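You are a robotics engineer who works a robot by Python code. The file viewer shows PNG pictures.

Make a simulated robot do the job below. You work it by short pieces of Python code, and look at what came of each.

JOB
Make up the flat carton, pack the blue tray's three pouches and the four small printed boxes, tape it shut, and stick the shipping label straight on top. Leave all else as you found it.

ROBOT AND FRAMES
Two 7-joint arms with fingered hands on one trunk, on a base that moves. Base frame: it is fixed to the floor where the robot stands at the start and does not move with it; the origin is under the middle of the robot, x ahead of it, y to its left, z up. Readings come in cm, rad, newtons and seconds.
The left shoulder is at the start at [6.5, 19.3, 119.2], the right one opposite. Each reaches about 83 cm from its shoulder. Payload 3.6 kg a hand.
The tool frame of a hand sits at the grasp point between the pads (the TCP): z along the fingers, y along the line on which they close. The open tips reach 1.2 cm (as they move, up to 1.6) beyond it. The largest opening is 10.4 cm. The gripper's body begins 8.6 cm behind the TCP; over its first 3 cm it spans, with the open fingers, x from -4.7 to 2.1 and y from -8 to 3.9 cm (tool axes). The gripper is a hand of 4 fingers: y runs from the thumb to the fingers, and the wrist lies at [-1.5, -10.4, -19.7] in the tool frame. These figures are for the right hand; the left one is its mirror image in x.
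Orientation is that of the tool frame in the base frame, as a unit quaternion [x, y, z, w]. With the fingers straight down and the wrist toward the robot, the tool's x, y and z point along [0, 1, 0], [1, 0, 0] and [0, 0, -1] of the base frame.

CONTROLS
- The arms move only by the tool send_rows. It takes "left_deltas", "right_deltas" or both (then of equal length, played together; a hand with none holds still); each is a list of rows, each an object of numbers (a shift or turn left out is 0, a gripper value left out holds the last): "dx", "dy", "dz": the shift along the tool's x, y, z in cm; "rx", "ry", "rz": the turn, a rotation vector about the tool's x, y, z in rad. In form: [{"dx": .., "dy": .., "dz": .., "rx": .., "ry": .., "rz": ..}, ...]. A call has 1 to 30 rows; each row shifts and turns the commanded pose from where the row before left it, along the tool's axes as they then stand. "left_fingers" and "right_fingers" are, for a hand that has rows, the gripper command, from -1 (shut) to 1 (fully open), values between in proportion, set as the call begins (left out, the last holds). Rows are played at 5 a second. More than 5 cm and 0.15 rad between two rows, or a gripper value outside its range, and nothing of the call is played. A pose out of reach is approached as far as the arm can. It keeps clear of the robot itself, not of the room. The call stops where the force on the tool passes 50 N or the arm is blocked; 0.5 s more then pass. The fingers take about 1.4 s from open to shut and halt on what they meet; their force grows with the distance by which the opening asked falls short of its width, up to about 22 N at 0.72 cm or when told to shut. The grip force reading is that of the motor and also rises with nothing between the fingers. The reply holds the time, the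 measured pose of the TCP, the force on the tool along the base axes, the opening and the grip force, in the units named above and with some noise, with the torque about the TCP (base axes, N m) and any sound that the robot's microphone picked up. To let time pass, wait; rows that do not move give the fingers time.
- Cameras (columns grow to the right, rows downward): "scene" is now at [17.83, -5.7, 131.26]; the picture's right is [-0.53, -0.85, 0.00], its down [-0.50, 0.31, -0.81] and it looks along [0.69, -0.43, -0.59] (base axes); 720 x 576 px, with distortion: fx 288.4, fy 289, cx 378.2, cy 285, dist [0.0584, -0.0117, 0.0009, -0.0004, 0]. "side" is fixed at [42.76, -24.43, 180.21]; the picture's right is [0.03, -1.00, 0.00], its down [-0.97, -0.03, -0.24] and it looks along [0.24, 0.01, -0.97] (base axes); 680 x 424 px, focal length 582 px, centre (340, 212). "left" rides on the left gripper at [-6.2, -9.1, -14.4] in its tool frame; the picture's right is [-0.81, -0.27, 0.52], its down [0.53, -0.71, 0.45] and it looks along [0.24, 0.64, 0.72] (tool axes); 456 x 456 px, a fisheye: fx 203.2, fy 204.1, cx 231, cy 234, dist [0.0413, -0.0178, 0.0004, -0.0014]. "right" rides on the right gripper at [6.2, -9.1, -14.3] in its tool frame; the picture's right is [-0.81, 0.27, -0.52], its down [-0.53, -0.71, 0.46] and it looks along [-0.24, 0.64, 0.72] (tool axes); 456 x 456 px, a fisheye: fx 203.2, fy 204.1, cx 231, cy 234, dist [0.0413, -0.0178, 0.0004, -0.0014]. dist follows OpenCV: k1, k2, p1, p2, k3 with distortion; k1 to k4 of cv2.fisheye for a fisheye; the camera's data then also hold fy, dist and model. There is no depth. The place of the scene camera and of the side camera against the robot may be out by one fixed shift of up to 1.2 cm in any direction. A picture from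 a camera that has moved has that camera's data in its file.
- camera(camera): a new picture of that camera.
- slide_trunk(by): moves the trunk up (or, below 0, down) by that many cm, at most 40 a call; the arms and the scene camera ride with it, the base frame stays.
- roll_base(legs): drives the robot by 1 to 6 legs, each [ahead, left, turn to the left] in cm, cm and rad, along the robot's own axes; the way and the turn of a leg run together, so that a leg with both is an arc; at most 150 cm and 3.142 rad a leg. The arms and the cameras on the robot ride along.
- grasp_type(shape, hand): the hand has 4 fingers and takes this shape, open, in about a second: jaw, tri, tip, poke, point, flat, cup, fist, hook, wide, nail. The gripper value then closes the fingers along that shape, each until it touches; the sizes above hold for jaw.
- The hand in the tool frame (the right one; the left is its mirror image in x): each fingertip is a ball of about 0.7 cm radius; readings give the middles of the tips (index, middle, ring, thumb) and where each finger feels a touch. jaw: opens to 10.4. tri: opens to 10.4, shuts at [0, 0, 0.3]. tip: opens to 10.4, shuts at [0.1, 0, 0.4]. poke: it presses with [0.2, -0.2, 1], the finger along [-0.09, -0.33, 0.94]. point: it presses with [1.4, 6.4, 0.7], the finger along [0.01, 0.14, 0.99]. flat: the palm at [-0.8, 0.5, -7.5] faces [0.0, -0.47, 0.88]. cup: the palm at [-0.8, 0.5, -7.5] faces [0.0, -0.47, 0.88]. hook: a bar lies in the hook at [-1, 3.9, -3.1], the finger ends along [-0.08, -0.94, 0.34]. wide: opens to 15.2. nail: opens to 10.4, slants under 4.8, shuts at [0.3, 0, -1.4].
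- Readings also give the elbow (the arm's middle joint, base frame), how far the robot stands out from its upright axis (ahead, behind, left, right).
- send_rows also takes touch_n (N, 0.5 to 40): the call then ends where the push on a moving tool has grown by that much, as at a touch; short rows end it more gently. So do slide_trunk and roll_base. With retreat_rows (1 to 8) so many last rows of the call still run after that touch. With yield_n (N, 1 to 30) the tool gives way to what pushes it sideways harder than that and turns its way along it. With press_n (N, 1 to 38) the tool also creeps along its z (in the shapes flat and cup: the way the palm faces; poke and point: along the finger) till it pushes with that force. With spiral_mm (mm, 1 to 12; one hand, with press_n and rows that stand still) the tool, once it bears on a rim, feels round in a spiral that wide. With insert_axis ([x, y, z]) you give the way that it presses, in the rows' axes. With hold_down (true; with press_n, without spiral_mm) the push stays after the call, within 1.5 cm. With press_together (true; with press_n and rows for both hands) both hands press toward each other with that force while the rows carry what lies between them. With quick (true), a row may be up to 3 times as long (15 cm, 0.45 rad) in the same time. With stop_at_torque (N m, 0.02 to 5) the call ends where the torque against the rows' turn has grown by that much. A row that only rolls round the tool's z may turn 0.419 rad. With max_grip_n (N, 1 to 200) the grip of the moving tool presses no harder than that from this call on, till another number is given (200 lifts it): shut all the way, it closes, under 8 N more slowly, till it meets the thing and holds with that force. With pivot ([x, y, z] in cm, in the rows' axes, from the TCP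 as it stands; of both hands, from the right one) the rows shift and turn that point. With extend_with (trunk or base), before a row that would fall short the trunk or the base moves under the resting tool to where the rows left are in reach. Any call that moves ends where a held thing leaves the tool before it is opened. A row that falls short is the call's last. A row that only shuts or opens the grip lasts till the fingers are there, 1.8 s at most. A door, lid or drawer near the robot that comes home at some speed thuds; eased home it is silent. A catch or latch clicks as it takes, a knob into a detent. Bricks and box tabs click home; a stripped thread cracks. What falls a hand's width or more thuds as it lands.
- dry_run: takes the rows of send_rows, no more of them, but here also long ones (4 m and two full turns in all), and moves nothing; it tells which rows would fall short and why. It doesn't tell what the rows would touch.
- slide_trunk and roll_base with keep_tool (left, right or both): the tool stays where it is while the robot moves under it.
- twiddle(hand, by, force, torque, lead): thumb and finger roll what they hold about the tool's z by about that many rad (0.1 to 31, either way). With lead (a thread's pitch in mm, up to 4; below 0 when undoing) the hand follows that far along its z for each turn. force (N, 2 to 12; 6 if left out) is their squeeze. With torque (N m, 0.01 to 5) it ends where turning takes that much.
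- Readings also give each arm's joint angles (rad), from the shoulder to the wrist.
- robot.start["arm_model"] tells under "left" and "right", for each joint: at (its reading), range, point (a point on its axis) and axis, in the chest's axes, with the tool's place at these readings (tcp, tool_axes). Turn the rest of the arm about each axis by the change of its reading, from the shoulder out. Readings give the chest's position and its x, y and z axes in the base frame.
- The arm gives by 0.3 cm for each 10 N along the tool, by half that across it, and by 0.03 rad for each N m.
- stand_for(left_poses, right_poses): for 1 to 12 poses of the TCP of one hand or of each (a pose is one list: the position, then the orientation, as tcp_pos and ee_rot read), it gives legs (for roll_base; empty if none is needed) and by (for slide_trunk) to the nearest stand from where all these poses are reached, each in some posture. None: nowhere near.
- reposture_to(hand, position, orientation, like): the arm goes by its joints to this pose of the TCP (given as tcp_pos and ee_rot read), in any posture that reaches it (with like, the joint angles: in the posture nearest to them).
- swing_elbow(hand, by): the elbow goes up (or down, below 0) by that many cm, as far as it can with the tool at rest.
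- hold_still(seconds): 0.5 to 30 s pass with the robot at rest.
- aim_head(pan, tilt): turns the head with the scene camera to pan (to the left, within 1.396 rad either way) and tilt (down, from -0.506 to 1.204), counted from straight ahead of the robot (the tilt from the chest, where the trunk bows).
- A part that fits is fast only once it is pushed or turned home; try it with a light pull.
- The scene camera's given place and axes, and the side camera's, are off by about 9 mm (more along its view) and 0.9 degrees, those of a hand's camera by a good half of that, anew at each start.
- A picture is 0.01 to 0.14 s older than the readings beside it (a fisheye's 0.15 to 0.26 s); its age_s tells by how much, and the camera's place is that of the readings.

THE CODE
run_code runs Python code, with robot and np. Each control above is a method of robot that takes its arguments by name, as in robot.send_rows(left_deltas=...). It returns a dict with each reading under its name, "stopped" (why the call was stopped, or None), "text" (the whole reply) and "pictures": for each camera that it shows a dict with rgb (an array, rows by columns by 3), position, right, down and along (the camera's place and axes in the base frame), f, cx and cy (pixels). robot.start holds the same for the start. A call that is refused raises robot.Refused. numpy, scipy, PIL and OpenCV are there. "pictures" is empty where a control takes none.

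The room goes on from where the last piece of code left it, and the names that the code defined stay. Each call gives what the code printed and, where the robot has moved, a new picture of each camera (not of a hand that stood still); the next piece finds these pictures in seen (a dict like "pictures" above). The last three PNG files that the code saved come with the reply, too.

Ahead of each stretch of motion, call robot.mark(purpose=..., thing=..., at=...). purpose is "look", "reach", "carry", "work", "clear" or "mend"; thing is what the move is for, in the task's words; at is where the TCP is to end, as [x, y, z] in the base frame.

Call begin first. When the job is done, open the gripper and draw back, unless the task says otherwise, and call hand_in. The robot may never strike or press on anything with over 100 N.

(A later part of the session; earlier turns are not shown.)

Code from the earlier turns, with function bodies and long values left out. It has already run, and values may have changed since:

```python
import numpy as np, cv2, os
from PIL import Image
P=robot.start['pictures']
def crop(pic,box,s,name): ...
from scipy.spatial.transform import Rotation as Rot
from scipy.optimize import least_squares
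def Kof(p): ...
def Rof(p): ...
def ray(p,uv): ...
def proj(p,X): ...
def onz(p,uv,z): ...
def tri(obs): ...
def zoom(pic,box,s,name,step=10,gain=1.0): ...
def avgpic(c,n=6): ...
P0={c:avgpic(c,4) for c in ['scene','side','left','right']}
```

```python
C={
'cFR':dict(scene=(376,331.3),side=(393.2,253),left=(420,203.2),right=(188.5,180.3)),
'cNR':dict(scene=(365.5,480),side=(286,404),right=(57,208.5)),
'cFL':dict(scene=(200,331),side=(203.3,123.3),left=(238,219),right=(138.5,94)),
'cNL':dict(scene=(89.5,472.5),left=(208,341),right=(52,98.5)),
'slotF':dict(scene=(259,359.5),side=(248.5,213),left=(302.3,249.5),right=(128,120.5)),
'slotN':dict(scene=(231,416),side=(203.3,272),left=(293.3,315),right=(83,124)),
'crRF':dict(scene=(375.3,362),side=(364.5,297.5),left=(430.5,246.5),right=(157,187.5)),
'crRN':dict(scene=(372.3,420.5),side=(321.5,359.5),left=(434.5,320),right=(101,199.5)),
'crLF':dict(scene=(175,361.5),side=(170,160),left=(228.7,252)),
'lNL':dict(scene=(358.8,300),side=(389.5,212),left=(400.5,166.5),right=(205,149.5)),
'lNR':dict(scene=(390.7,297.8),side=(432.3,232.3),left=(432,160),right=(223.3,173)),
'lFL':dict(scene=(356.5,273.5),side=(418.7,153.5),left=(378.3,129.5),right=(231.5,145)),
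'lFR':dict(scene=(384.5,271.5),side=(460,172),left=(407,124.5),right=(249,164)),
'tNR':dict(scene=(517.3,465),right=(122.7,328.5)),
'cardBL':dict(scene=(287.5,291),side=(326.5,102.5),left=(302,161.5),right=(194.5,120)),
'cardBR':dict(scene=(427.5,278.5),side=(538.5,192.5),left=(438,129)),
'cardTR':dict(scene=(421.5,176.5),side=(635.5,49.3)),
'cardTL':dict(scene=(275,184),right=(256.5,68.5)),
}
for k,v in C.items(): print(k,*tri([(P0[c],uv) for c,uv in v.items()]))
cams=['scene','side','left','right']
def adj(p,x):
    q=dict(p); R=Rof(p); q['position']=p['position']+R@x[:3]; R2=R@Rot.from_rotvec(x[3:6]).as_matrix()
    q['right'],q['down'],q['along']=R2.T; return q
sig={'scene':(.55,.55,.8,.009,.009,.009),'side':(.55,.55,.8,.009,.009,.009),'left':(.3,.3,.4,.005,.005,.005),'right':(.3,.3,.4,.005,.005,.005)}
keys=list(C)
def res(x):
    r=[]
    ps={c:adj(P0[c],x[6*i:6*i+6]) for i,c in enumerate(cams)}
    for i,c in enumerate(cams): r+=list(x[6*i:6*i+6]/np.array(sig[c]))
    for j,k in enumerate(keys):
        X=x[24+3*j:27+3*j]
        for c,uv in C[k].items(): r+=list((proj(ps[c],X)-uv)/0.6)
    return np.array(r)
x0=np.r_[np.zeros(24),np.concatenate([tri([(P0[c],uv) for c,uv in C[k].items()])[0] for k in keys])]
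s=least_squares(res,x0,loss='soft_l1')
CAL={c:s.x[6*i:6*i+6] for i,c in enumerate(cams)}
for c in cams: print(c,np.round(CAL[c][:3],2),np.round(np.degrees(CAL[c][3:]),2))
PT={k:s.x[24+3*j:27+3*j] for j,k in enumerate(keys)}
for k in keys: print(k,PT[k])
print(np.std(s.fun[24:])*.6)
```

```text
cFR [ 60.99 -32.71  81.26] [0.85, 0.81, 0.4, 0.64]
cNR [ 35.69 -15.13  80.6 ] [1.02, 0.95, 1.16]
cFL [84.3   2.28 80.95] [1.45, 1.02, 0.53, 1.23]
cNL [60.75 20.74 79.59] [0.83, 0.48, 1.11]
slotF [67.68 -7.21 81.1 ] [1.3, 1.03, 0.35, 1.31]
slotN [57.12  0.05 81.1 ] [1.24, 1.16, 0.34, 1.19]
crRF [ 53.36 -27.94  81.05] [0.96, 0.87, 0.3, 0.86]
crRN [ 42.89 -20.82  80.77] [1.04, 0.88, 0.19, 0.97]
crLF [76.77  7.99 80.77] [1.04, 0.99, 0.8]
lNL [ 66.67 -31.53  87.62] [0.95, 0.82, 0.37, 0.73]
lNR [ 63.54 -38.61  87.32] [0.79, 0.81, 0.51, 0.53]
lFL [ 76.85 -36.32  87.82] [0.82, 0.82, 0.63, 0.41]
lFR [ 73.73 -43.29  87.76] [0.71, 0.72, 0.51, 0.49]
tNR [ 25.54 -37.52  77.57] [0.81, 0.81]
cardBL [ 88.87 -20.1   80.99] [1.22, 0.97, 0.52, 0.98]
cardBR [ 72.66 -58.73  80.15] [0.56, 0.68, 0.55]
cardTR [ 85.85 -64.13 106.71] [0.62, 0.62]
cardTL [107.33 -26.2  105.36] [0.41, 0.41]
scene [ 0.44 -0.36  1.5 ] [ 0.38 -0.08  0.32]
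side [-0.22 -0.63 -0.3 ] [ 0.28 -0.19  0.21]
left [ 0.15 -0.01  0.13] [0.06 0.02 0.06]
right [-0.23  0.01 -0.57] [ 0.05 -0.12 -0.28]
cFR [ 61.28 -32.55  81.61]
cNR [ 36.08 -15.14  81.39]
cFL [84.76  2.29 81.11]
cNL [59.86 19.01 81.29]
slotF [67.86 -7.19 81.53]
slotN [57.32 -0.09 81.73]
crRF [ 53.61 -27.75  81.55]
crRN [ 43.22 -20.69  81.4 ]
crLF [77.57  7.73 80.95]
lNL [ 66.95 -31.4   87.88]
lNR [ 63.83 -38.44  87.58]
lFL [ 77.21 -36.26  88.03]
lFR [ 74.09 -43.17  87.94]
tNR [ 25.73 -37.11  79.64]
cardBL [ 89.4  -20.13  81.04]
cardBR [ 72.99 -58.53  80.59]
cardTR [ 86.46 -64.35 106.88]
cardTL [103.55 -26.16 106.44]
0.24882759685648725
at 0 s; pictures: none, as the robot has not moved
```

```python
def cal(p,c): return adj(p,CAL[c])
Q0={c:cal(P0[c],c) for c in cams}
def ortho(p,z,xr,yr,s,name=None,grid=10,gain=1.0,fr=None):
    # picture: up = +x, left = +y ; fr=(origin xy, yaw) optional frame
    xs=np.arange(xr[1],xr[0],-1/s); ys=np.arange(yr[1],yr[0],-1/s)
    X,Y=np.meshgrid(xs,ys,indexing='ij'); W=np.stack([X,Y,np.full_like(X,z)],-1).reshape(-1,3)
    if fr is not None:
        c_,s_=np.cos(fr[1]),np.sin(fr[1]); W[:,:2]=W[:,:2]@np.array([[c_,s_],[-s_,c_]])+fr[0]
    uv=proj(p,W).reshape(X.shape+(2,)).astype(np.float32)
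    im=cv2.remap(p['rgb'],uv[...,0],uv[...,1],cv2.INTER_CUBIC)
    if gain!=1: im=np.clip(255*(im/255.)**(1/gain),0,255).astype(np.uint8)
    if grid:
        for x in np.arange(np.ceil(xr[0]/grid)*grid,xr[1],grid):
            r=int(round((xr[1]-x)*s)); cv2.putText(im,'%g'%x,(2,r+4),0,.45,(0,255,255),1)
            for y in np.arange(np.ceil(yr[0]/grid)*grid,yr[1],grid):
                cv2.drawMarker(im,(int(round((yr[1]-y)*s)),r),(0,255,255),cv2.MARKER_CROSS,6,1)
        for y in np.arange(np.ceil(yr[0]/grid)*grid,yr[1],grid):
            cv2.putText(im,'%g'%y,(int((yr[1]-y)*s)-10,14),0,.45,(0,255,255),1)
    if name: Image.fromarray(im).save(name)
    return im
ZT=80.4
for nm,c,uv in [('near edge',"scene",(517.3,465)),('ne','scene',(300,487.5)),('ne','scene',(240,503)),('ne','side',(130,326)),('ne','side',(318,424)),('NL','side',(0,243)),('left e','side',(98,82)),('re','side',(442,424)),('re','side',(538.5,193)),('NL','left',(158,361.5)),('FL','left',(198,161)),('FL','right',(180,75))]:
    print(nm,c,onz(Q0[c],uv,ZT))
ortho(Q0['side'],ZT,(10,125),(-75,55),9,'a.png')
ortho(Q0['scene'],ZT,(10,125),(-75,55),9,'b.png');
```

```text
near edge scene [ 25.62 -36.66  80.4 ]
ne scene [40.87 -6.59 80.4 ]
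ne scene [43.76  1.22 80.4 ]
ne side [47.99 11.91 80.4 ]
ne side [ 33.06 -20.44  80.4 ]
NL side [61.76 36.37 80.4 ]
left e side [92.97 23.01 80.4 ]
re side [ 33.54 -40.58  80.4 ]
re side [ 72.98 -58.59  80.4 ]
NL left [59.53 37.05 80.4 ]
FL left [126.24   7.69  80.4 ]
FL right [125.36   7.83  80.4 ]
at 0 s; pictures: a.png, b.png
```

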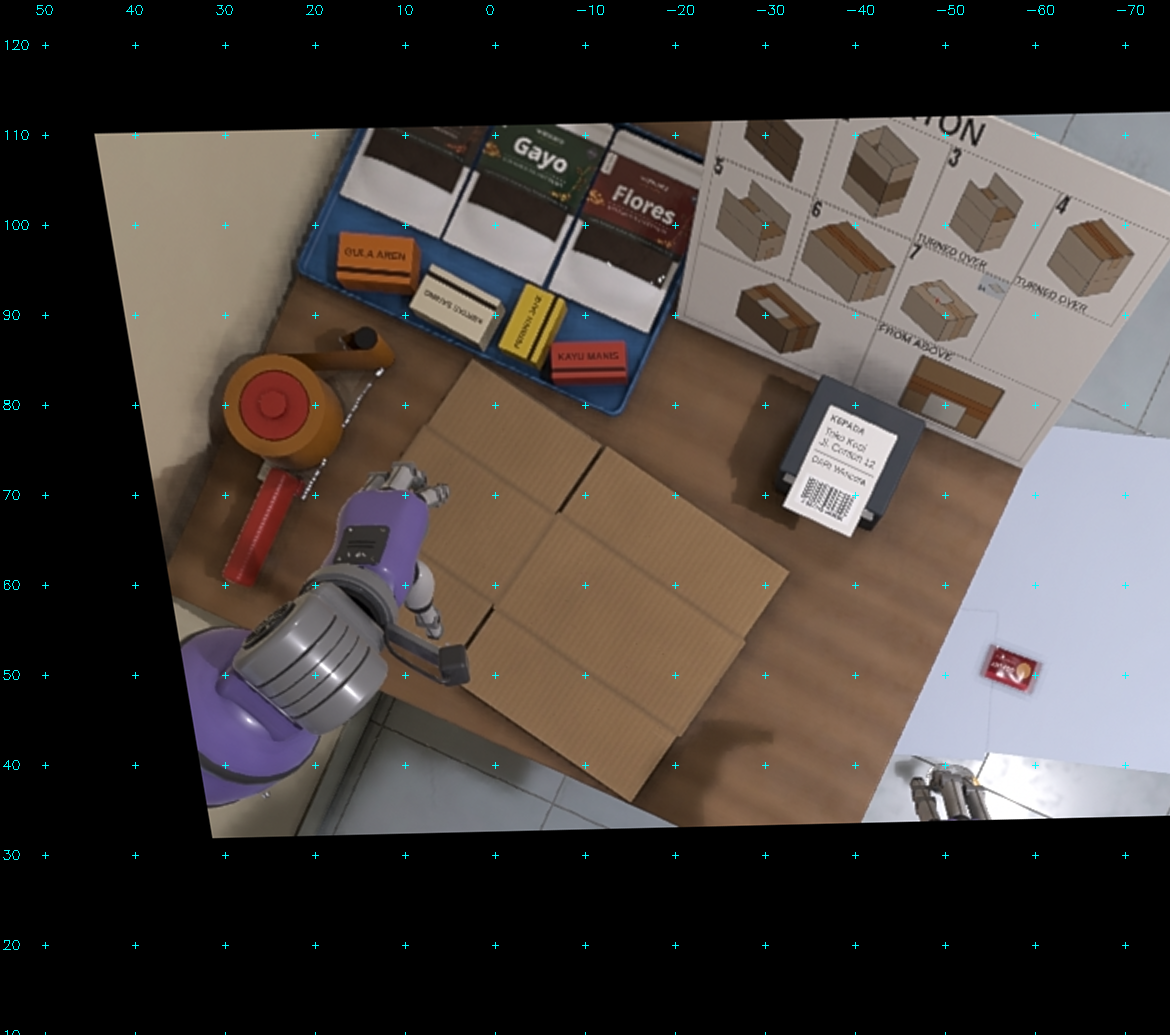

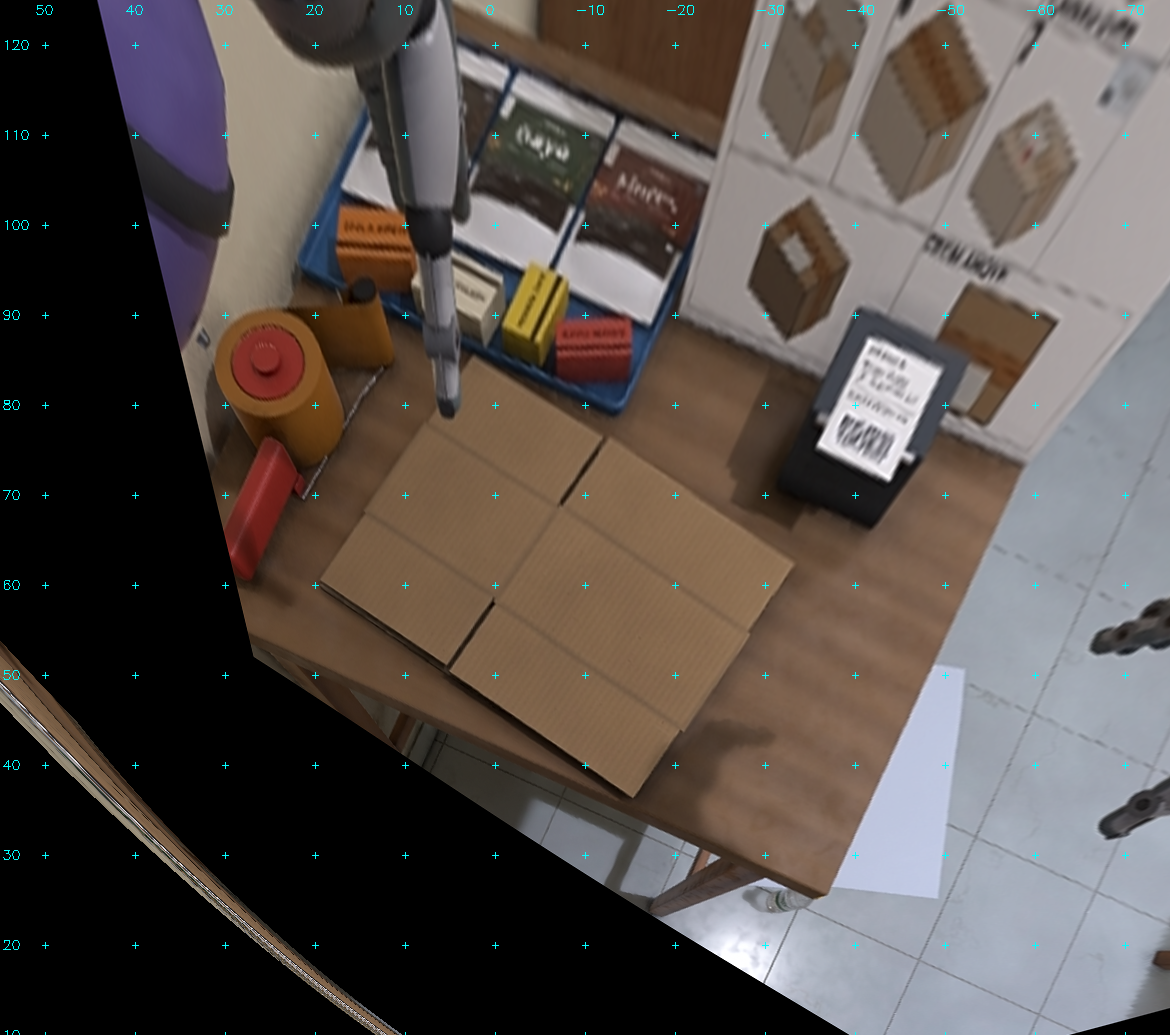

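```python
S=avgpic('scene',12); Rr=avgpic('right',10)
zoom(S,(80,455,240,495),9,'a.png',gain=1.6)
zoom(S,(230,455,390,500),9,'b.png',gain=1.6)
zoom(Rr,(40,165,200,225),9,'c.png',gain=1.5)
```

```text
at 0 s; pictures: a.png, b.png, c.png
```

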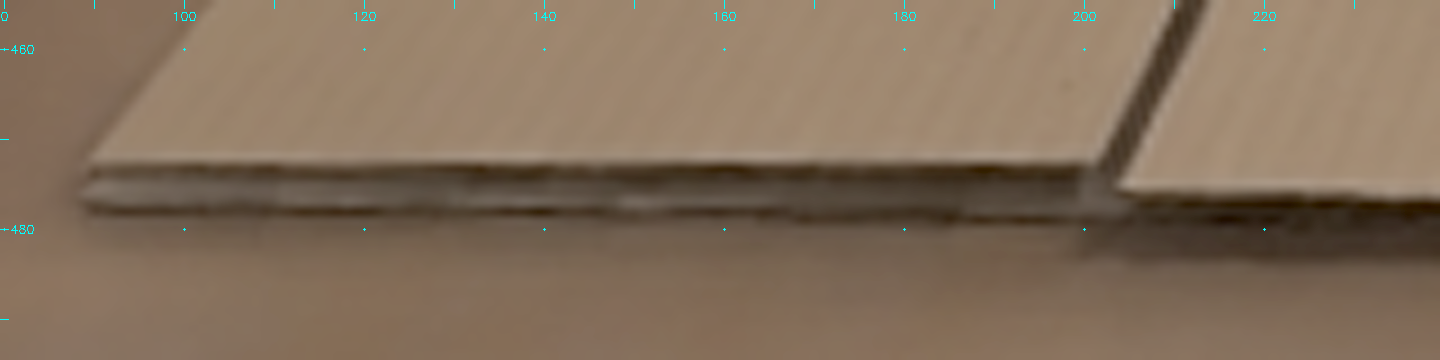

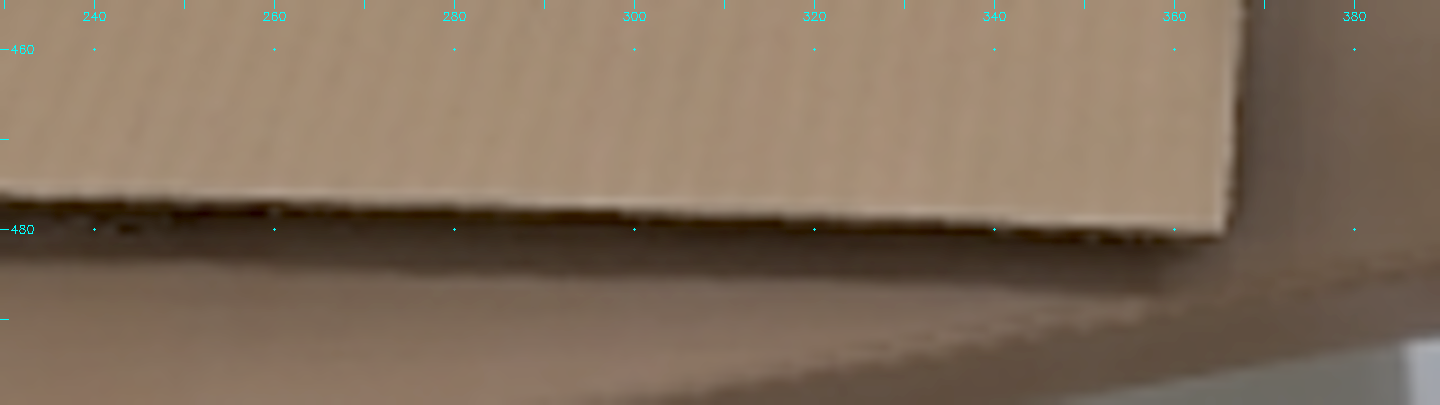

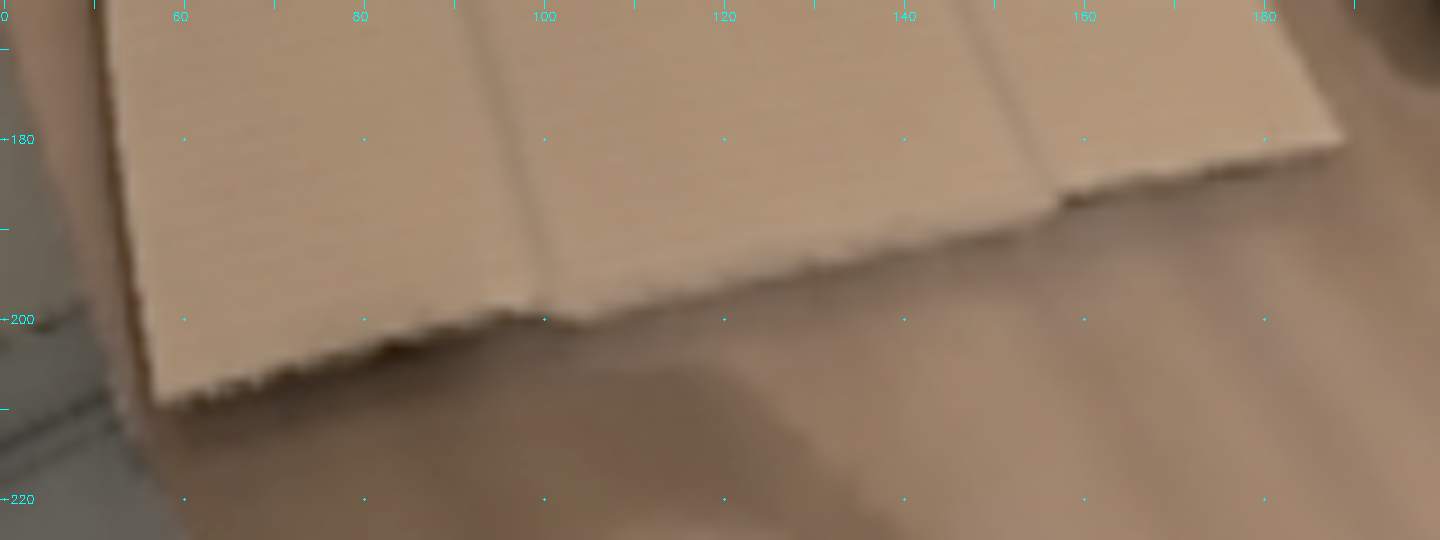

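```python
YAW=np.radians(-24.8); TO=np.array([25.6,-36.85,0.]); RT=Rot.from_euler('z',YAW).as_matrix()
def B(p): return np.array(p,float)@RT.T+TO      # table -> base
def T(p): return (np.array(p,float)-TO)@RT      # base -> table
for k in PT: print(k,T(PT[k]))
print('robot',T([.29,-.05,0]))
for uv in [(385,402),(350,424)]: print('wheel L',onz(Q0['left'],uv,12))
for uv in [(50,345),(25,312),(35,335)]: print('wheel R',onz(Q0['right'],uv,12))
zoom(P0['right'],(0,260,110,390),7,'a.png',gain=1.4)
zoom(P0['scene'],(0,440,560,576),2.5,'b.png',gain=1.8)
ortho(Q0['side'],ZT,(-10,75),(-10,90),13,'c.png',fr=(TO[:2],YAW),grid=5);
```

```text
cFR [30.58 18.87 81.61]
cNR [ 0.41 24.1  81.39]
cFL [37.28 60.35 81.11]
cNL [ 7.67 65.08 81.29]
slotF [25.92 44.65 81.53]
slotN [13.37 46.68 81.73]
crRF [21.61 20.01 81.55]
crRN [ 9.21 22.06 81.4 ]
crLF [28.48 62.27 80.95]
lNL [35.25 22.29 87.88]
lNR [35.37 14.59 87.58]
lFL [46.6  22.18 88.03]
lFR [46.67 14.6  87.94]
tNR [ 0.22 -0.18 79.64]
cardBL [50.91 41.94 81.04]
cardBR [52.12  0.2  80.59]
cardTR [ 66.78   0.57 106.88]
cardTL [ 66.27  42.4  106.44]
robot [-38.41  22.79   0.  ]
wheel L [11.25 -9.89 12.  ]
wheel L [ 8.68  8.45 12.  ]
wheel R [  3.68 -12.07  12.  ]
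wheel R [ 8.53  6.4  12.  ]
wheel R [ 2.89 -3.49 12.  ]
at 0 s; pictures: a.png, b.png, c.png
```

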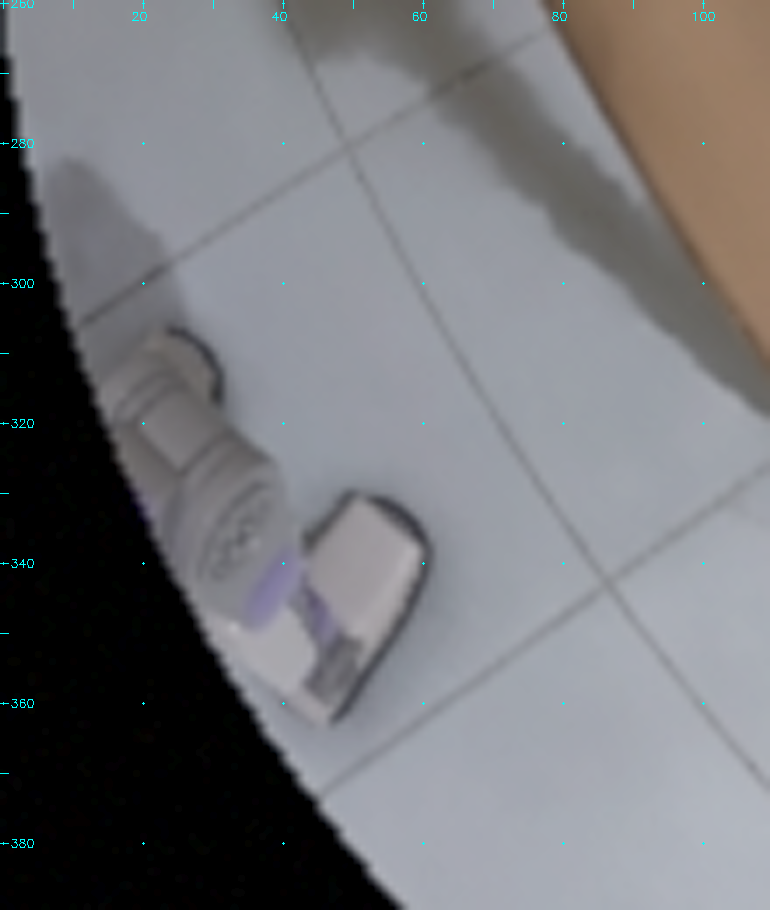

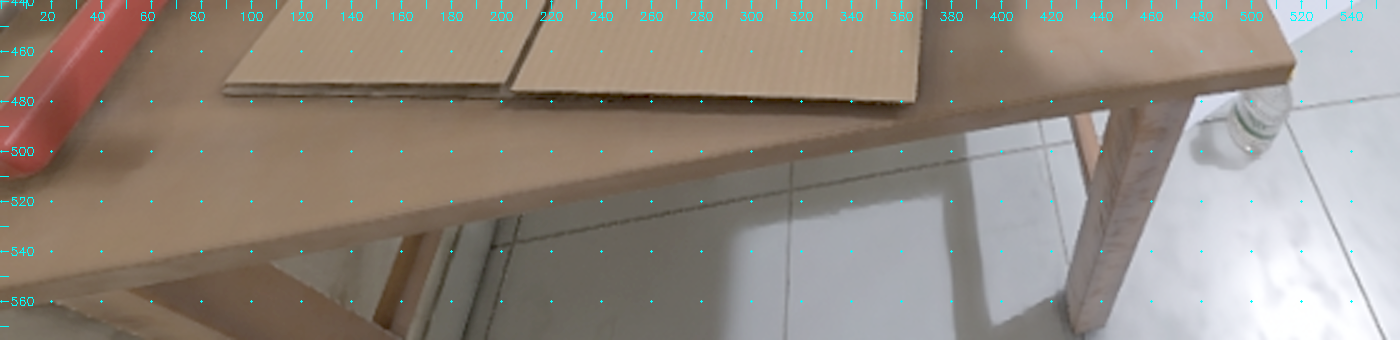

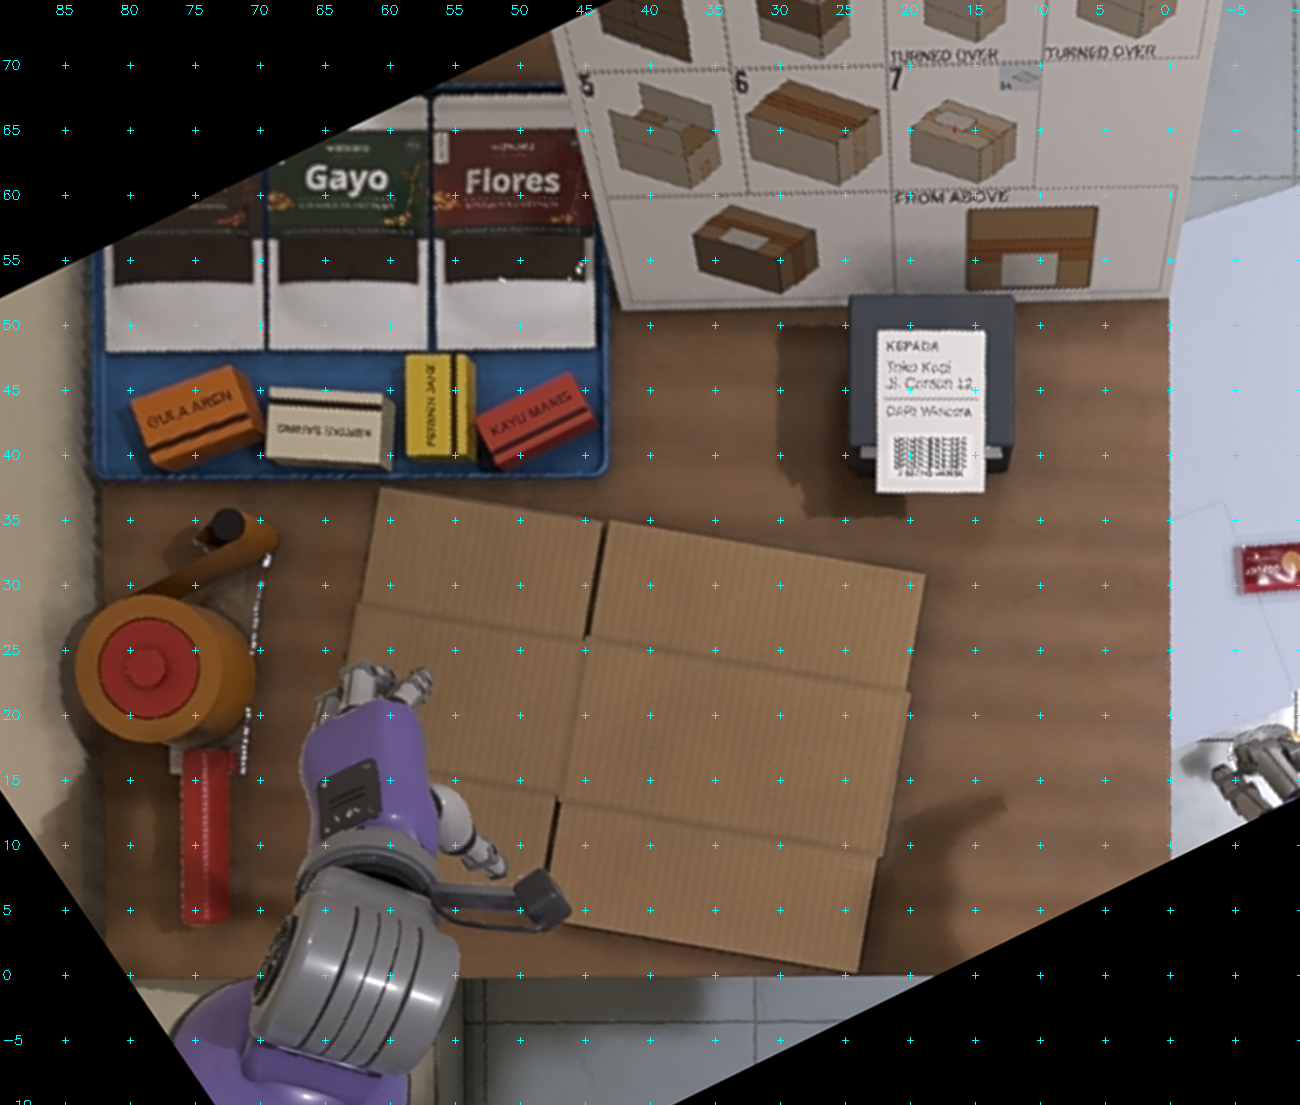

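```python
lib=r'''
from scipy.spatial.transform import Rotation as Rot, Slerp, RotationSpline
from scipy.interpolate import PchipInterpolator, CubicSpline
AM=robot.start['arm_model']
def U(v): v=np.array(v,float); return v/np.linalg.norm(v)
def fk_chest(h,q):
    m=AM[h]; R=np.eye(3); t=np.zeros(3); pts=[]; axs=[]
    for i in range(7):
        a=U(m['axis'][i]); p=np.array(m['point'][i])
        pts.append(R@p+t); axs.append(R@a)
        Ri=Rot.from_rotvec(a*(q[i]-m['at'][i])).as_matrix()
        t=R@(p-Ri@p)+t; R=R@Ri
    A=np.array(m['tool_axes']).T; u,_,v=np.linalg.svd(A)
    return R@np.array(m['tcp'])+t, R@(u@v), np.array(pts), np.array(axs)
def chestT(st=None):
    st=st or ST
    return T(st['chest position']), RT.T@np.array(st['chest axes']).T
def fk(h,q,ch=None):
    c,Rc=ch or chestT(); p,R,pts,ax=fk_chest(h,q)
    return c+Rc@p, Rc@R, c+pts@Rc.T, ax@Rc.T
def ik(h,p,R,q0,ch=None,it=80,wmid=0.0):
    rg=np.array(AM[h]['range']); q=np.clip(np.array(q0,float),rg[:,0]+.03,rg[:,1]-.03)
    for k in range(it):
        pp,RR,pts,ax=fk(h,q,ch)
        e=np.r_[(p-pp)/30,Rot.from_matrix(R@RR.T).as_rotvec()]
        if np.linalg.norm(e)<2e-4 and (wmid==0 or k>25): break
        J=np.r_[np.cross(ax,pp-pts).T/30,ax.T]
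        Ji=J.T@np.linalg.inv(J@J.T+2e-3*np.eye(6)); dq=Ji@e
        if wmid and k<it-20:
            g=-((q-rg.mean(1))/((rg[:,1]-rg[:,0])/2))**3
            dq+=wmid*(np.eye(7)-Ji@J)@g
        n=np.abs(dq).max()
        if n>.3: dq*=.3/n
        q=np.clip(q+dq,rg[:,0]+.03,rg[:,1]-.03)
    pp,RR,pts,ax=fk(h,q,ch)
    return q,np.linalg.norm(p-pp),np.linalg.norm(Rot.from_matrix(R@RR.T).as_rotvec()),pts
def ikall(h,p,R,ch=None,n=30,seed=0):
    rg=np.array(AM[h]['range']); rs=np.random.RandomState(seed); out=[]
    for _ in range(n):
        q,ep,er,pts=ik(h,np.array(p,float),R,rs.uniform(rg[:,0],rg[:,1]),ch,wmid=.3)
        if ep<.3 and er<.01 and all(np.abs(q-o[1]).max()>.4 for o in out):
            out.append((float(np.min(np.minimum(q-rg[:,0],rg[:,1]-q))),q,pts[3],pts[5]))
    return sorted(out,key=lambda o:-o[0])
def frame(z,y):
    z=U(z); y=np.array(y,float); y=U(y-z*(y@z)); return np.stack([np.cross(y,z),y,z],1)
def rot(ax,deg): return Rot.from_rotvec(U(ax)*np.radians(deg)).as_matrix()
EX,EY,EZ=np.eye(3)
def pose(h,st=None):
    st=st or ST
    return T(st[h+'_tcp_pos']), RT.T@Rot.from_quat(st[h+'_ee_rot']).as_matrix()
def tips(h,st=None):
    st=st or ST; p,R=pose(h,st); return p+np.array(st[h+'_fingertips'])@R.T
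def force(h,st=None):
    st=st or ST; return np.array(st[h+'_force'])@RT
def base7(p,R): return [float(v) for v in np.r_[B(p),Rot.from_matrix(RT@R).as_quat()]]
def upd(r):
    global ST
    ST={**ST,**{k:v for k,v in r.items() if k!='pictures'}}; return r
def show(r=None,hands=('left','right')):
    st=ST
    if r is not None:
        print('t',st['clock'],'stopped:',r.get('stopped'))
        for l in r['text'].split('\n'):
            k=l.split(':')[0]
            if not (k in robot.start or l.startswith('at ')) and l.strip(): print('  >',l)
    for h in hands:
        p,R=pose(h)
        print(h,'p',p,'z',R[:,2],'y',R[:,1],'F',force(h),'M',np.array(st[h+'_moment'])@RT,'gap',st[h+'_finger_gap'],'grip',st[h+'_grasp_force'])
        print('    q',np.array(st[h+'_joint angles']),'elbow',T(st[h+'_elbow']))
def dense(p0,R0,wps,m=40):
    ps=[np.array(p0,float)]+[np.array(w[0],float) for w in wps]; Rs=[R0]+[w[1] for w in wps]
    d=[0]
    for i in range(1,len(ps)):
        a=np.linalg.norm(Rot.from_matrix(Rs[i-1].T@Rs[i]).as_rotvec())
        d.append(d[-1]+max(np.linalg.norm(ps[i]-ps[i-1]),a*30,1e-3))
    d=np.array(d); fp=PchipInterpolator(d,np.array(ps)); fr=Slerp(d,Rot.from_matrix(np.array(Rs)))
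    return d[-1],(lambda s:(fp(np.clip(s,0,1)*d[-1]),fr(np.clip(s,0,1)*d[-1]).as_matrix()))
def ease(n,a=.25):
    t=(np.arange(n)+.5)/n; v=np.minimum(1,np.minimum(t,1-t)/a+.15) if a>0 else np.ones(n); return np.cumsum(v)/v.sum()
def torows(p0,R0,seq):
    rows=[]; p,R=p0,R0
    for p1,R1 in seq:
        d=R.T@(p1-p); w=Rot.from_matrix(R.T@R1).as_rotvec()
        rows.append(dict(zip(['dx','dy','dz','rx','ry','rz'],[round(float(v),4) for v in np.r_[d,w]]))); p,R=p1,R1
    return rows
def okrows(rows,v,w): return all(np.linalg.norm([r['dx'],r['dy'],r['dz']])<=v and np.linalg.norm([r['rx'],r['ry'],r['rz']])<=w for r in rows)
CMD={}
def start(h): return CMD.get(h) or pose(h)
def plan(L=None,R=None,v=4.0,w=.14,n=None,a=.25,hold=0):
    fs={h:(start(h),dense(*start(h),wp)[1] if not callable(wp) else wp) for h,wp in (('left',L),('right',R)) if wp is not None}
    k=n or 1
    while True:
        seq={h:[f(s) for s in ease(k,a)] for h,(s0,f) in fs.items()}
        rows={h:torows(*fs[h][0],seq[h]) for h in fs}
        if all(okrows(r,v,w) for r in rows.values()): break
        k+=1
    for h in rows: rows[h]+=[dict(dx=0.,dy=0.,dz=0.,rx=0.,ry=0.,rz=0.)]*hold; seq[h]+=[seq[h][-1]]*hold
    return rows,seq
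def dry(L=None,R=None,**k):
    rows,seq=plan(L,R,**k); n=len(next(iter(rows.values())))
    if n>30:
        idx=np.linspace(0,n-1,30).round().astype(int); rows={h:torows(*start(h),[seq[h][i] for i in idx]) for h in rows}
    r=robot.dry_run(**{h+'_deltas':v for h,v in rows.items()}); print(n,'rows:',r['text']); return r
def go(L=None,R=None,lf=None,rf=None,v=4.0,w=.14,n=None,a=.25,hold=0,keep=False,quiet=False,**kw):
    rows,seq=plan(L,R,v,w,n,a,hold); N=len(next(iter(rows.values()))); parts=-(-N//30); cut=np.linspace(0,N,parts+1).round().astype(int)
    for i in range(parts):
        args={h+'_deltas':r[cut[i]:cut[i+1]] for h,r in rows.items()}
        if lf is not None: args['left_fingers']=float(lf)
        if rf is not None: args['right_fingers']=float(rf)
        r=upd(robot.send_rows(**args,**kw))
        if r['stopped']: break
    for h in rows:
        if keep and not r['stopped']: CMD[h]=seq[h][-1]
        else: CMD.pop(h,None)
    if not quiet:
        show(r,list(rows))
        for h in rows: print('    err',h,pose(h)[0]-seq[h][-1][0],round(np.degrees(np.linalg.norm(Rot.from_matrix(pose(h)[1].T@seq[h][-1][1]).as_rotvec())),1),'rows',N)
    return r
def mark(purpose,thing,p): robot.mark(purpose=purpose,thing=thing,at=[round(float(v),1) for v in B(p)])
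def gv(gap): return float(np.clip(gap/10.4*2-1,-1,1))
def tcam(p,c):
    q=cal(p,c); q=dict(q); q['position']=T(q['position'])
    for k in ('right','down','along'): q[k]=np.array(q[k])@RT
    return q
def look(c,n=3): return tcam(avgpic(c,n),c)
def simpath(h,seq,q0=None,ch=None,every=3):
    q=np.array(q0 if q0 is not None else ST[h+'_joint angles']); rg=np.array(AM[h]['range'])
    for i,(p,R) in enumerate(seq):
        q,ep,er,pts=ik(h,p,R,q,ch,it=50,wmid=.03)
        if i%every==0 or i==len(seq)-1 or ep>.3: print(i,'err %.1f %.2f'%(ep,er),'q',q,'elb',pts[3].round(),'wr',pts[5].round())
    return q
'''
open('lib.py','w').write(lib); exec(lib)
ST={k:v for k,v in robot.start.items() if k not in('pictures','arm_model')}
for h in('left','right'):
    p,R,pts,ax=fk(h,ST[h+'_joint angles']); print(h,p,pose(h)[0],pts[3],T(ST[h+'_elbow']),np.linalg.norm(pts[3]-pts[1]),np.linalg.norm(pts[5]-pts[3]))
print(chestT())
def RLfold(e): 
    e=np.radians(e); return frame([0,-np.cos(e),-np.sin(e)],[0,np.sin(e),-np.cos(e)])
dry(L=[([22,64,90],RLfold(55)),([22,64,82],RLfold(55))])
r=robot.stand_for(left_poses=[base7([22,64,82],RLfold(55)),base7([20,36,106],RLfold(55))]); print(r)
r=robot.stand_for(left_poses=[base7([58,75,84],frame([0,0,-1],[0,1,0]))]); print(r)
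```

```text
left [ 14.3   46.75 103.54] [ 14.2   46.82 103.59] [-15.98  59.72 110.03] [-15.76  59.54 109.93] 31.339696414225966 28.949740131289737
right [  9.35  -2.48 101.44] [  9.25  -2.51 101.61] [-17.34  -9.81 143.91] [-17.14  -9.75 144.17] 31.34417823088838 28.95170483185403
(array([-34.37,  24.68, 120.02]), array([[ 0.82, -0.42,  0.4 ],
       [ 0.38,  0.91,  0.18],
       [-0.44,  0.  ,  0.9 ]]))
14 rows: left hand would fall short: row 8, 9, 10, 11, 12, 13, 14 (row 8: the arm is stretched; short by 2.0 cm and 0.105 rad; no clear posture reaches the last pose from here; it does with the base 10.0 cm ahead and 0.0 to the left and the trunk moved by -15.0; with extend_with the robot looks for a place from which the rows are in reach)
left fingertips at the last pose, as now bent (base frame): [[74.9, 15.9, 78.4], [73.3, 16.7, 78.3], [71.9, 17.7, 78.6], [70.3, 7.5, 85.2]]
{'stopped': None, 'text': 'legs: [[22.5, 0.0, 0.0]]\nby: 0.0', 'legs': [[22.5, 0.0, 0.0]], 'by': 0.0, 'pictures': {}}
{'stopped': None, 'text': 'legs: [[45.0, 0.0, 0.0], [0.0, 0.0, -0.524]]\nby: 0.0', 'legs': [[45.0, 0.0, 0.0], [0.0, 0.0, -0.524]], 'by': 0.0, 'pictures': {}}
at 0 s; pictures: scene, side
```

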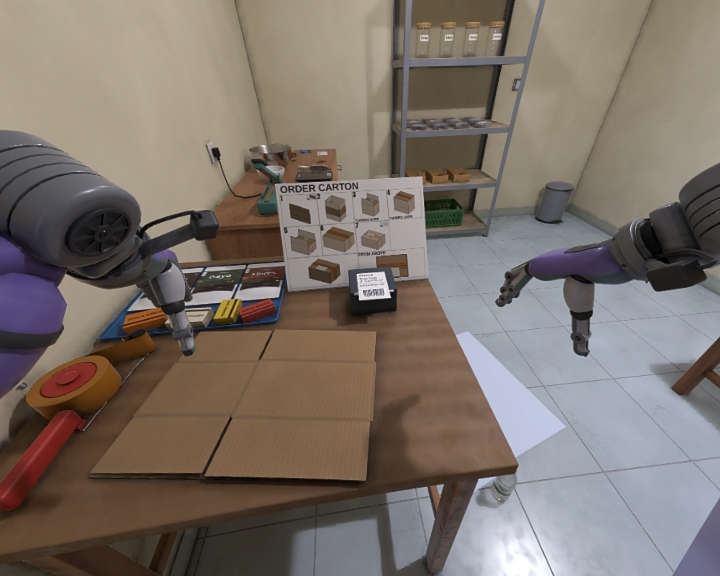

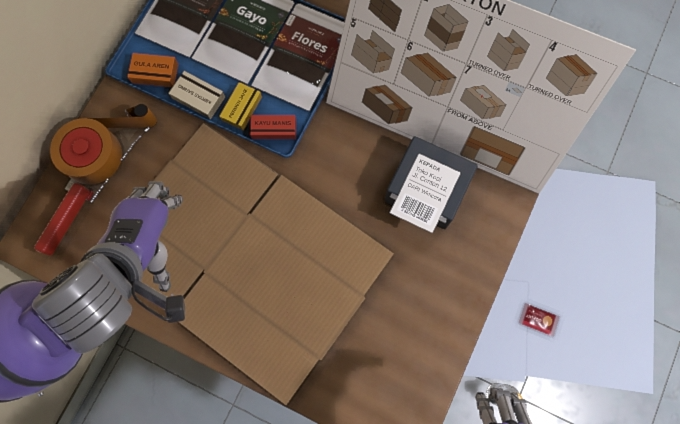

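```python
def chestat(X,Y,yaw=0,z=120,bow=26.1,dx=4.46):
    Rz=rot(EZ,yaw); return np.array([X,Y,0])+Rz@np.array([dx,0,z]), Rz@rot(EY,bow)
Rc=rot(EZ,-9.7)
RLo=Rc@RLfold(63); RRs=Rc@frame([0,0,-1],[0,1,0])
for nm,ch in [('now',chestat(-26,32)),('up',chestat(-26,32,z=130,bow=10,dx=2))]:
    print(nm)
    for h,p,R in [('left',[22,63,81.5],RLo),('left',[18,39,106],RLo),('right',[15,7,79.2],RRs),('left',[18,39,95.7],frame([0,-1,0],[1,0,0])),('left',[18,39,93],frame([0,-1,0],[0,0,-1])),('left',[18,39,95.7],frame([0,-1,0],[0,0,1]))]:
        print(' ',h,p)
        for o in ikall(h,p,R,ch,n=14)[:4]: print('     m %.2f'%o[0],o[1],'elb',o[2].round(),'wr',o[3].round())
```

```text
now
  left [22, 63, 81.5]
     m 0.62 [ 1.6   1.06 -1.48  1.67 -1.97  1.39 -1.07] elb [ -3.  77. 112.] wr [ 20.  63. 104.]
     m 0.47 [ 1.3   1.01 -1.07  1.67  1.04 -1.54  2.  ] elb [ -5.  76. 108.] wr [ 20.  63. 104.]
     m 0.27 [-0.81  2.3   0.59  1.67  1.55 -0.9   2.19] elb [  2.  74. 123.] wr [ 20.  63. 104.]
     m 0.21 [-0.76  2.36  0.47  1.67 -1.53  0.82 -0.96] elb [  3.  72. 125.] wr [ 20.  63. 104.]
  left [18, 39, 106]
     m 0.26 [ 2.32  0.59 -1.63  1.92 -1.37  1.75 -0.42] elb [  7.  66. 127.] wr [ 16.  39. 128.]
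     m 0.24 [ 2.3   0.59 -1.6   1.92  1.75 -1.77  2.72] elb [  7.  66. 126.] wr [ 16.  39. 128.]
  right [15, 7, 79.2]
     m 0.77 [ 1.06  1.17 -1.01  1.74 -1.36  0.94  1.99] elb [-10. -15. 108.] wr [15. -4. 99.]
     m 0.77 [ 0.76  1.03 -0.56  1.74  1.61 -1.14 -1.13] elb [-12. -13. 103.] wr [15. -4. 99.]
     m 0.31 [-0.79  2.25  0.33  1.74 -0.04  0.42  1.1 ] elb [  0. -11. 123.] wr [15. -4. 99.]
     m 0.09 [ 1.96 -0.31  2.16  1.74  1.9   1.62  0.19] elb [ 11.  20. 115.] wr [15. -4. 99.]
  left [18, 39, 95.7]
     m 0.53 [ 0.32  0.38 -0.03  1.99  1.71 -0.77  0.34] elb [-21.  63.  90.] wr [ 8. 59. 94.]
     m 0.53 [ 1.17  1.14 -1.43  1.99 -2.1  -0.42 -1.65] elb [ -9.  78. 107.] wr [ 8. 59. 94.]
     m 0.53 [ 1.02  1.12 -1.25  1.99  0.9   0.36  1.6 ] elb [-10.  78. 106.] wr [ 8. 59. 94.]
     m 0.19 [ 0.32  0.43 -0.07  1.99 -1.4   0.72 -2.81] elb [-21.  64.  91.] wr [ 8. 59. 94.]
  left [18, 39, 93]
     m 0.64 [ 0.97  0.91 -0.7   1.88  1.77 -1.12  2.09] elb [ -8.  75. 102.] wr [ 16.  59. 103.]
     m 0.63 [ 1.42  1.07 -1.31  1.88 -1.09  0.83 -1.17] elb [ -5.  77. 110.] wr [ 16.  59. 103.]
     m 0.63 [ 1.04  0.95 -0.81  1.88 -1.31  1.06 -1.07] elb [ -7.  75. 104.] wr [ 16.  59. 103.]
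     m 0.03 [ 2.33 -0.37  2.54  1.88 -1.45 -1.6   0.15] elb [  9.  42. 126.] wr [ 16.  59. 103.]
  left [18, 39, 95.7]
     m 0.55 [ 0.99  0.65 -0.96  1.23  0.07  1.46  1.  ] elb [-5. 68. 97.] wr [20. 59. 85.]
     m 0.30 [ 0.72  0.11  0.1   1.23  2.29 -1.71 -1.54] elb [-9. 55. 90.] wr [20. 59. 85.]
     m 0.17 [ 1.3   0.73 -1.54  1.23 -2.69 -1.53 -2.4 ] elb [ -1.  70. 102.] wr [20. 59. 85.]
up
  left [22, 63, 81.5]
     m 0.85 [ 1.2   0.86 -1.57  1.32 -2.01  1.15 -1.14] elb [ -3.  73. 118.] wr [ 20.  63. 104.]
     m 0.57 [ 0.77  0.74 -0.81  1.32  0.76 -1.43  1.79] elb [ -7.  71. 110.] wr [ 20.  63. 104.]
     m 0.38 [ 0.6   0.02  0.36  1.32 -0.28 -1.63  1.02] elb [ -7.  53. 102.] wr [ 20.  63. 104.]
     m 0.13 [ 0.82 -0.27  0.91  1.32  2.38  1.43 -2.46] elb [ -2.  45. 106.] wr [ 20.  63. 104.]
  left [18, 39, 106]
     m 0.45 [ 1.89  0.56 -1.79  1.87 -1.57  1.56 -0.44] elb [  6.  65. 133.] wr [ 16.  39. 128.]
     m 0.31 [ 1.75  0.57 -1.62  1.87  1.49 -1.68  2.69] elb [  6.  66. 130.] wr [ 16.  39. 128.]
  right [15, 7, 79.2]
     m 1.17 [ 0.9   0.96 -1.34  1.34 -1.17  0.78  1.67] elb [ -8. -11. 115.] wr [15. -4. 99.]
     m 0.86 [ 0.48  0.76 -0.55  1.35  1.48 -1.14 -1.4 ] elb [-13.  -8. 108.] wr [15. -4. 99.]
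     m 0.24 [ 1.5  -0.14  2.33  1.35  1.92  1.37  0.27] elb [  8.  15. 120.] wr [15. -4. 99.]
     m 0.12 [ 0.62 -0.16  0.86  1.35  0.12 -1.89 -2.08] elb [ -7.  15. 102.] wr [15. -4. 99.]
  left [18, 39, 95.7]
     m 0.95 [ 0.82  0.9  -1.5   1.56  0.8   0.63  1.67] elb [ -9.  74. 113.] wr [ 8. 59. 94.]
     m 0.66 [ 0.94  0.9  -1.67  1.56 -2.21 -0.69 -1.55] elb [ -7.  74. 114.] wr [ 8. 59. 94.]
     m 0.61 [ 0.11  0.2   0.02  1.56  1.82 -0.94 -0.08] elb [-21.  58.  99.] wr [ 8. 59. 94.]
  left [18, 39, 93]
     m 0.97 [ 0.71  0.79 -0.9   1.54 -1.31  1.01 -1.36] elb [ -8.  72. 110.] wr [ 16.  59. 103.]
     m 0.89 [ 0.62  0.72 -0.73  1.54  1.72 -1.11  1.8 ] elb [-10.  70. 108.] wr [ 16.  59. 103.]
     m 0.03 [ 1.66 -0.37  2.39  1.54 -1.23 -1.62  0.22] elb [  8.  42. 125.] wr [ 16.  59. 103.]
  left [18, 39, 95.7]
at 0 s; pictures: none, as the robot has not moved
```

```python
def basepose():
    x,y,h=ST['robot x, y, heading']; return T([x,y,0])[:2], h-YAW
def legto(X,Y,yawdeg=0):
    p,h=basepose(); th=np.radians(yawdeg)-h; d=np.array([X,Y])-p
    a=-(h+th/2); d=np.array([[np.cos(a),-np.sin(a)],[np.sin(a),np.cos(a)]])@d
    if abs(th)>1e-6: d=d/(np.sin(th/2)/(th/2))
    return [round(float(d[0]),2),round(float(d[1]),2),round(float(th),4)]
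mark('reach','flat carton',[32,26,112])
leg=legto(-26,26); print(leg)
r=upd(robot.roll_base(legs=[leg])); show(r); print(basepose())
r=upd(robot.slide_trunk(by=9)); show(r); print(chestT(),ST['stands out'],ST['trunk travel left (down, up)'])
r=upd(robot.aim_head(pan=0.2,tilt=0.8)); print(ST['head pan, tilt'])
```

```text
[12.91, 0.49, -0.4308]
t 1.8 stopped: None
left p [ 31.98  26.16 103.63] z [ 0.  0. -1.] y [1.   0.01 0.  ] F [ 0.43  0.75 -0.3 ] M [-0.01  0.02  0.02] gap 10.37 grip 0.1
    q [ 1.67  0.23 -0.97  1.64  0.6  -1.78  0.98] elbow [  9.87  50.3  110.02]
right p [  7.05 -16.75 101.61] z [ 0. -0. -1.] y [1.   0.01 0.  ] F [-0.74  0.65  0.  ] M [ 0.03 -0.03  0.03] gap 10.37 grip 0.1
    q [ 0.56  2.56 -0.91  2.3   1.    0.14  1.12] elbow [-19.96 -12.31 144.11]
(array([-25.87,  26.  ]), np.float64(0.005841654494593729))
t 3.5 stopped: None
left p [ 32.03  25.96 112.37] z [-0.01  0.   -1.  ] y [ 1.    0.01 -0.01] F [ 0.34 -0.5   0.2 ] M [0.04 0.01 0.01] gap 10.37 grip 0.0
    q [ 1.3   0.05 -0.71  1.43  0.33 -1.74  0.7 ] elbow [  4.88  45.32 116.88]
right p [  7.23 -16.84 110.27] z [-0.  0. -1.] y [ 1.    0.01 -0.  ] F [0.85 0.06 0.  ] M [0.   0.01 0.  ] gap 10.37 grip 0.1
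    q [ 0.2   2.47 -0.76  2.2   0.97  0.07  1.21] elbow [-21.24 -14.22 152.4 ]
(array([-25.77,  25.94, 129.78]), array([[ 0.98, -0.01,  0.21],
       [ 0.01,  1.  ,  0.  ],
       [-0.21,  0.  ,  0.98]])) [65.8, 26.0, 26.0, 51.9] [-51.4, 2.2]
[0.199, 0.799]
at 5 s; pictures: scene, right, left, side
```

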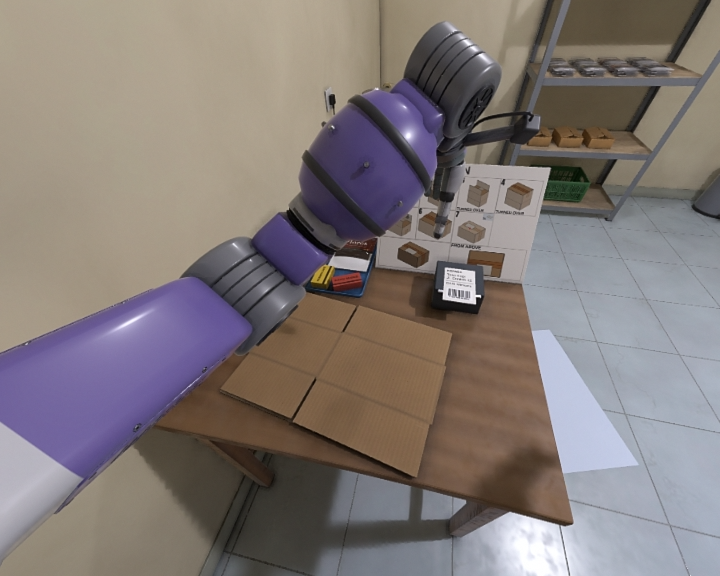

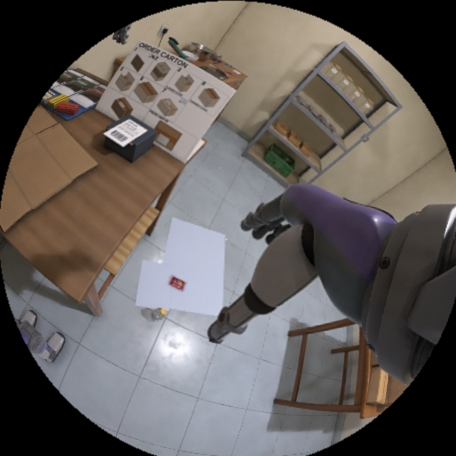

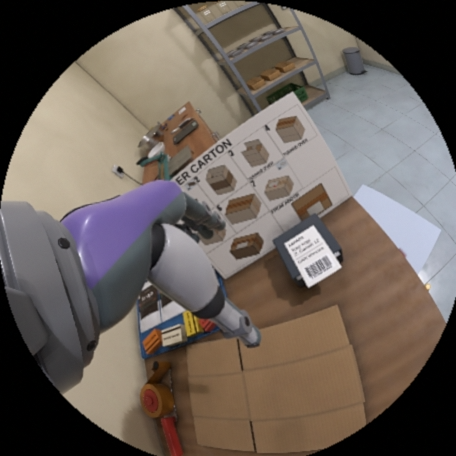

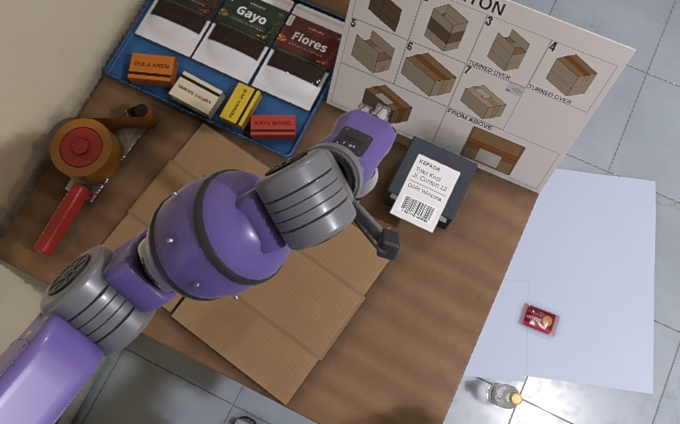

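```python
def draw(p,pts,name,box=None,s=2,lines=(),gain=1.0):
    h,w=p['rgb'].shape[:2]; box=box or (0,0,w,h); x0,y0,x1,y1=box
    zoom(p,box,s,name,gain=gain); im=np.array(Image.open(name))
    f=lambda X:tuple(((proj(p,X)-[x0,y0]+.5)*s).round().astype(int).tolist())
    for X in pts: cv2.drawMarker(im,f(X),(255,0,0),cv2.MARKER_CROSS,9,1)
    for a,b in lines:
        a=np.array(a,float);b=np.array(b,float)
        for t in np.arange(0,1,.1): cv2.line(im,f(a+(b-a)*t),f(a+(b-a)*(t+.1)),(0,255,0),1)
    Image.fromarray(im).save(name)
PTT={k:T(v) for k,v in PT.items()}
P1={c:look(c) for c in cams}
print({k:v for k,v in P1['scene'].items() if k!='rgb'}); print(P1['side']['position'])
draw(P1['scene'],PTT.values(),'a.png',(180,150,600,540),3)
draw(P1['left'],list(PTT.values())+list(tips('left')),'b.png',(120,160,400,456),4)
draw(P1['right'],list(PTT.values())+list(tips('right')),'c.png',(0,30,300,360),3.5)
```

```text
{'position': array([-12.45,  27.89, 139.05]), 'right': array([ 0.2 , -0.98, -0.  ]), 'down': array([-0.7 , -0.14, -0.7 ]), 'along': array([ 0.69,  0.15, -0.71]), 'f': 288.4, 'cx': 378.2, 'cy': 285.0, 'fy': 289.0, 'dist': array([ 0.06, -0.01,  0.  , -0.  ,  0.  ]), 'model': 'radial', 'age_s': 0.029}
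[ 10.75  18.91 180.66]
at 5 s; pictures: a.png, b.png, c.png
```

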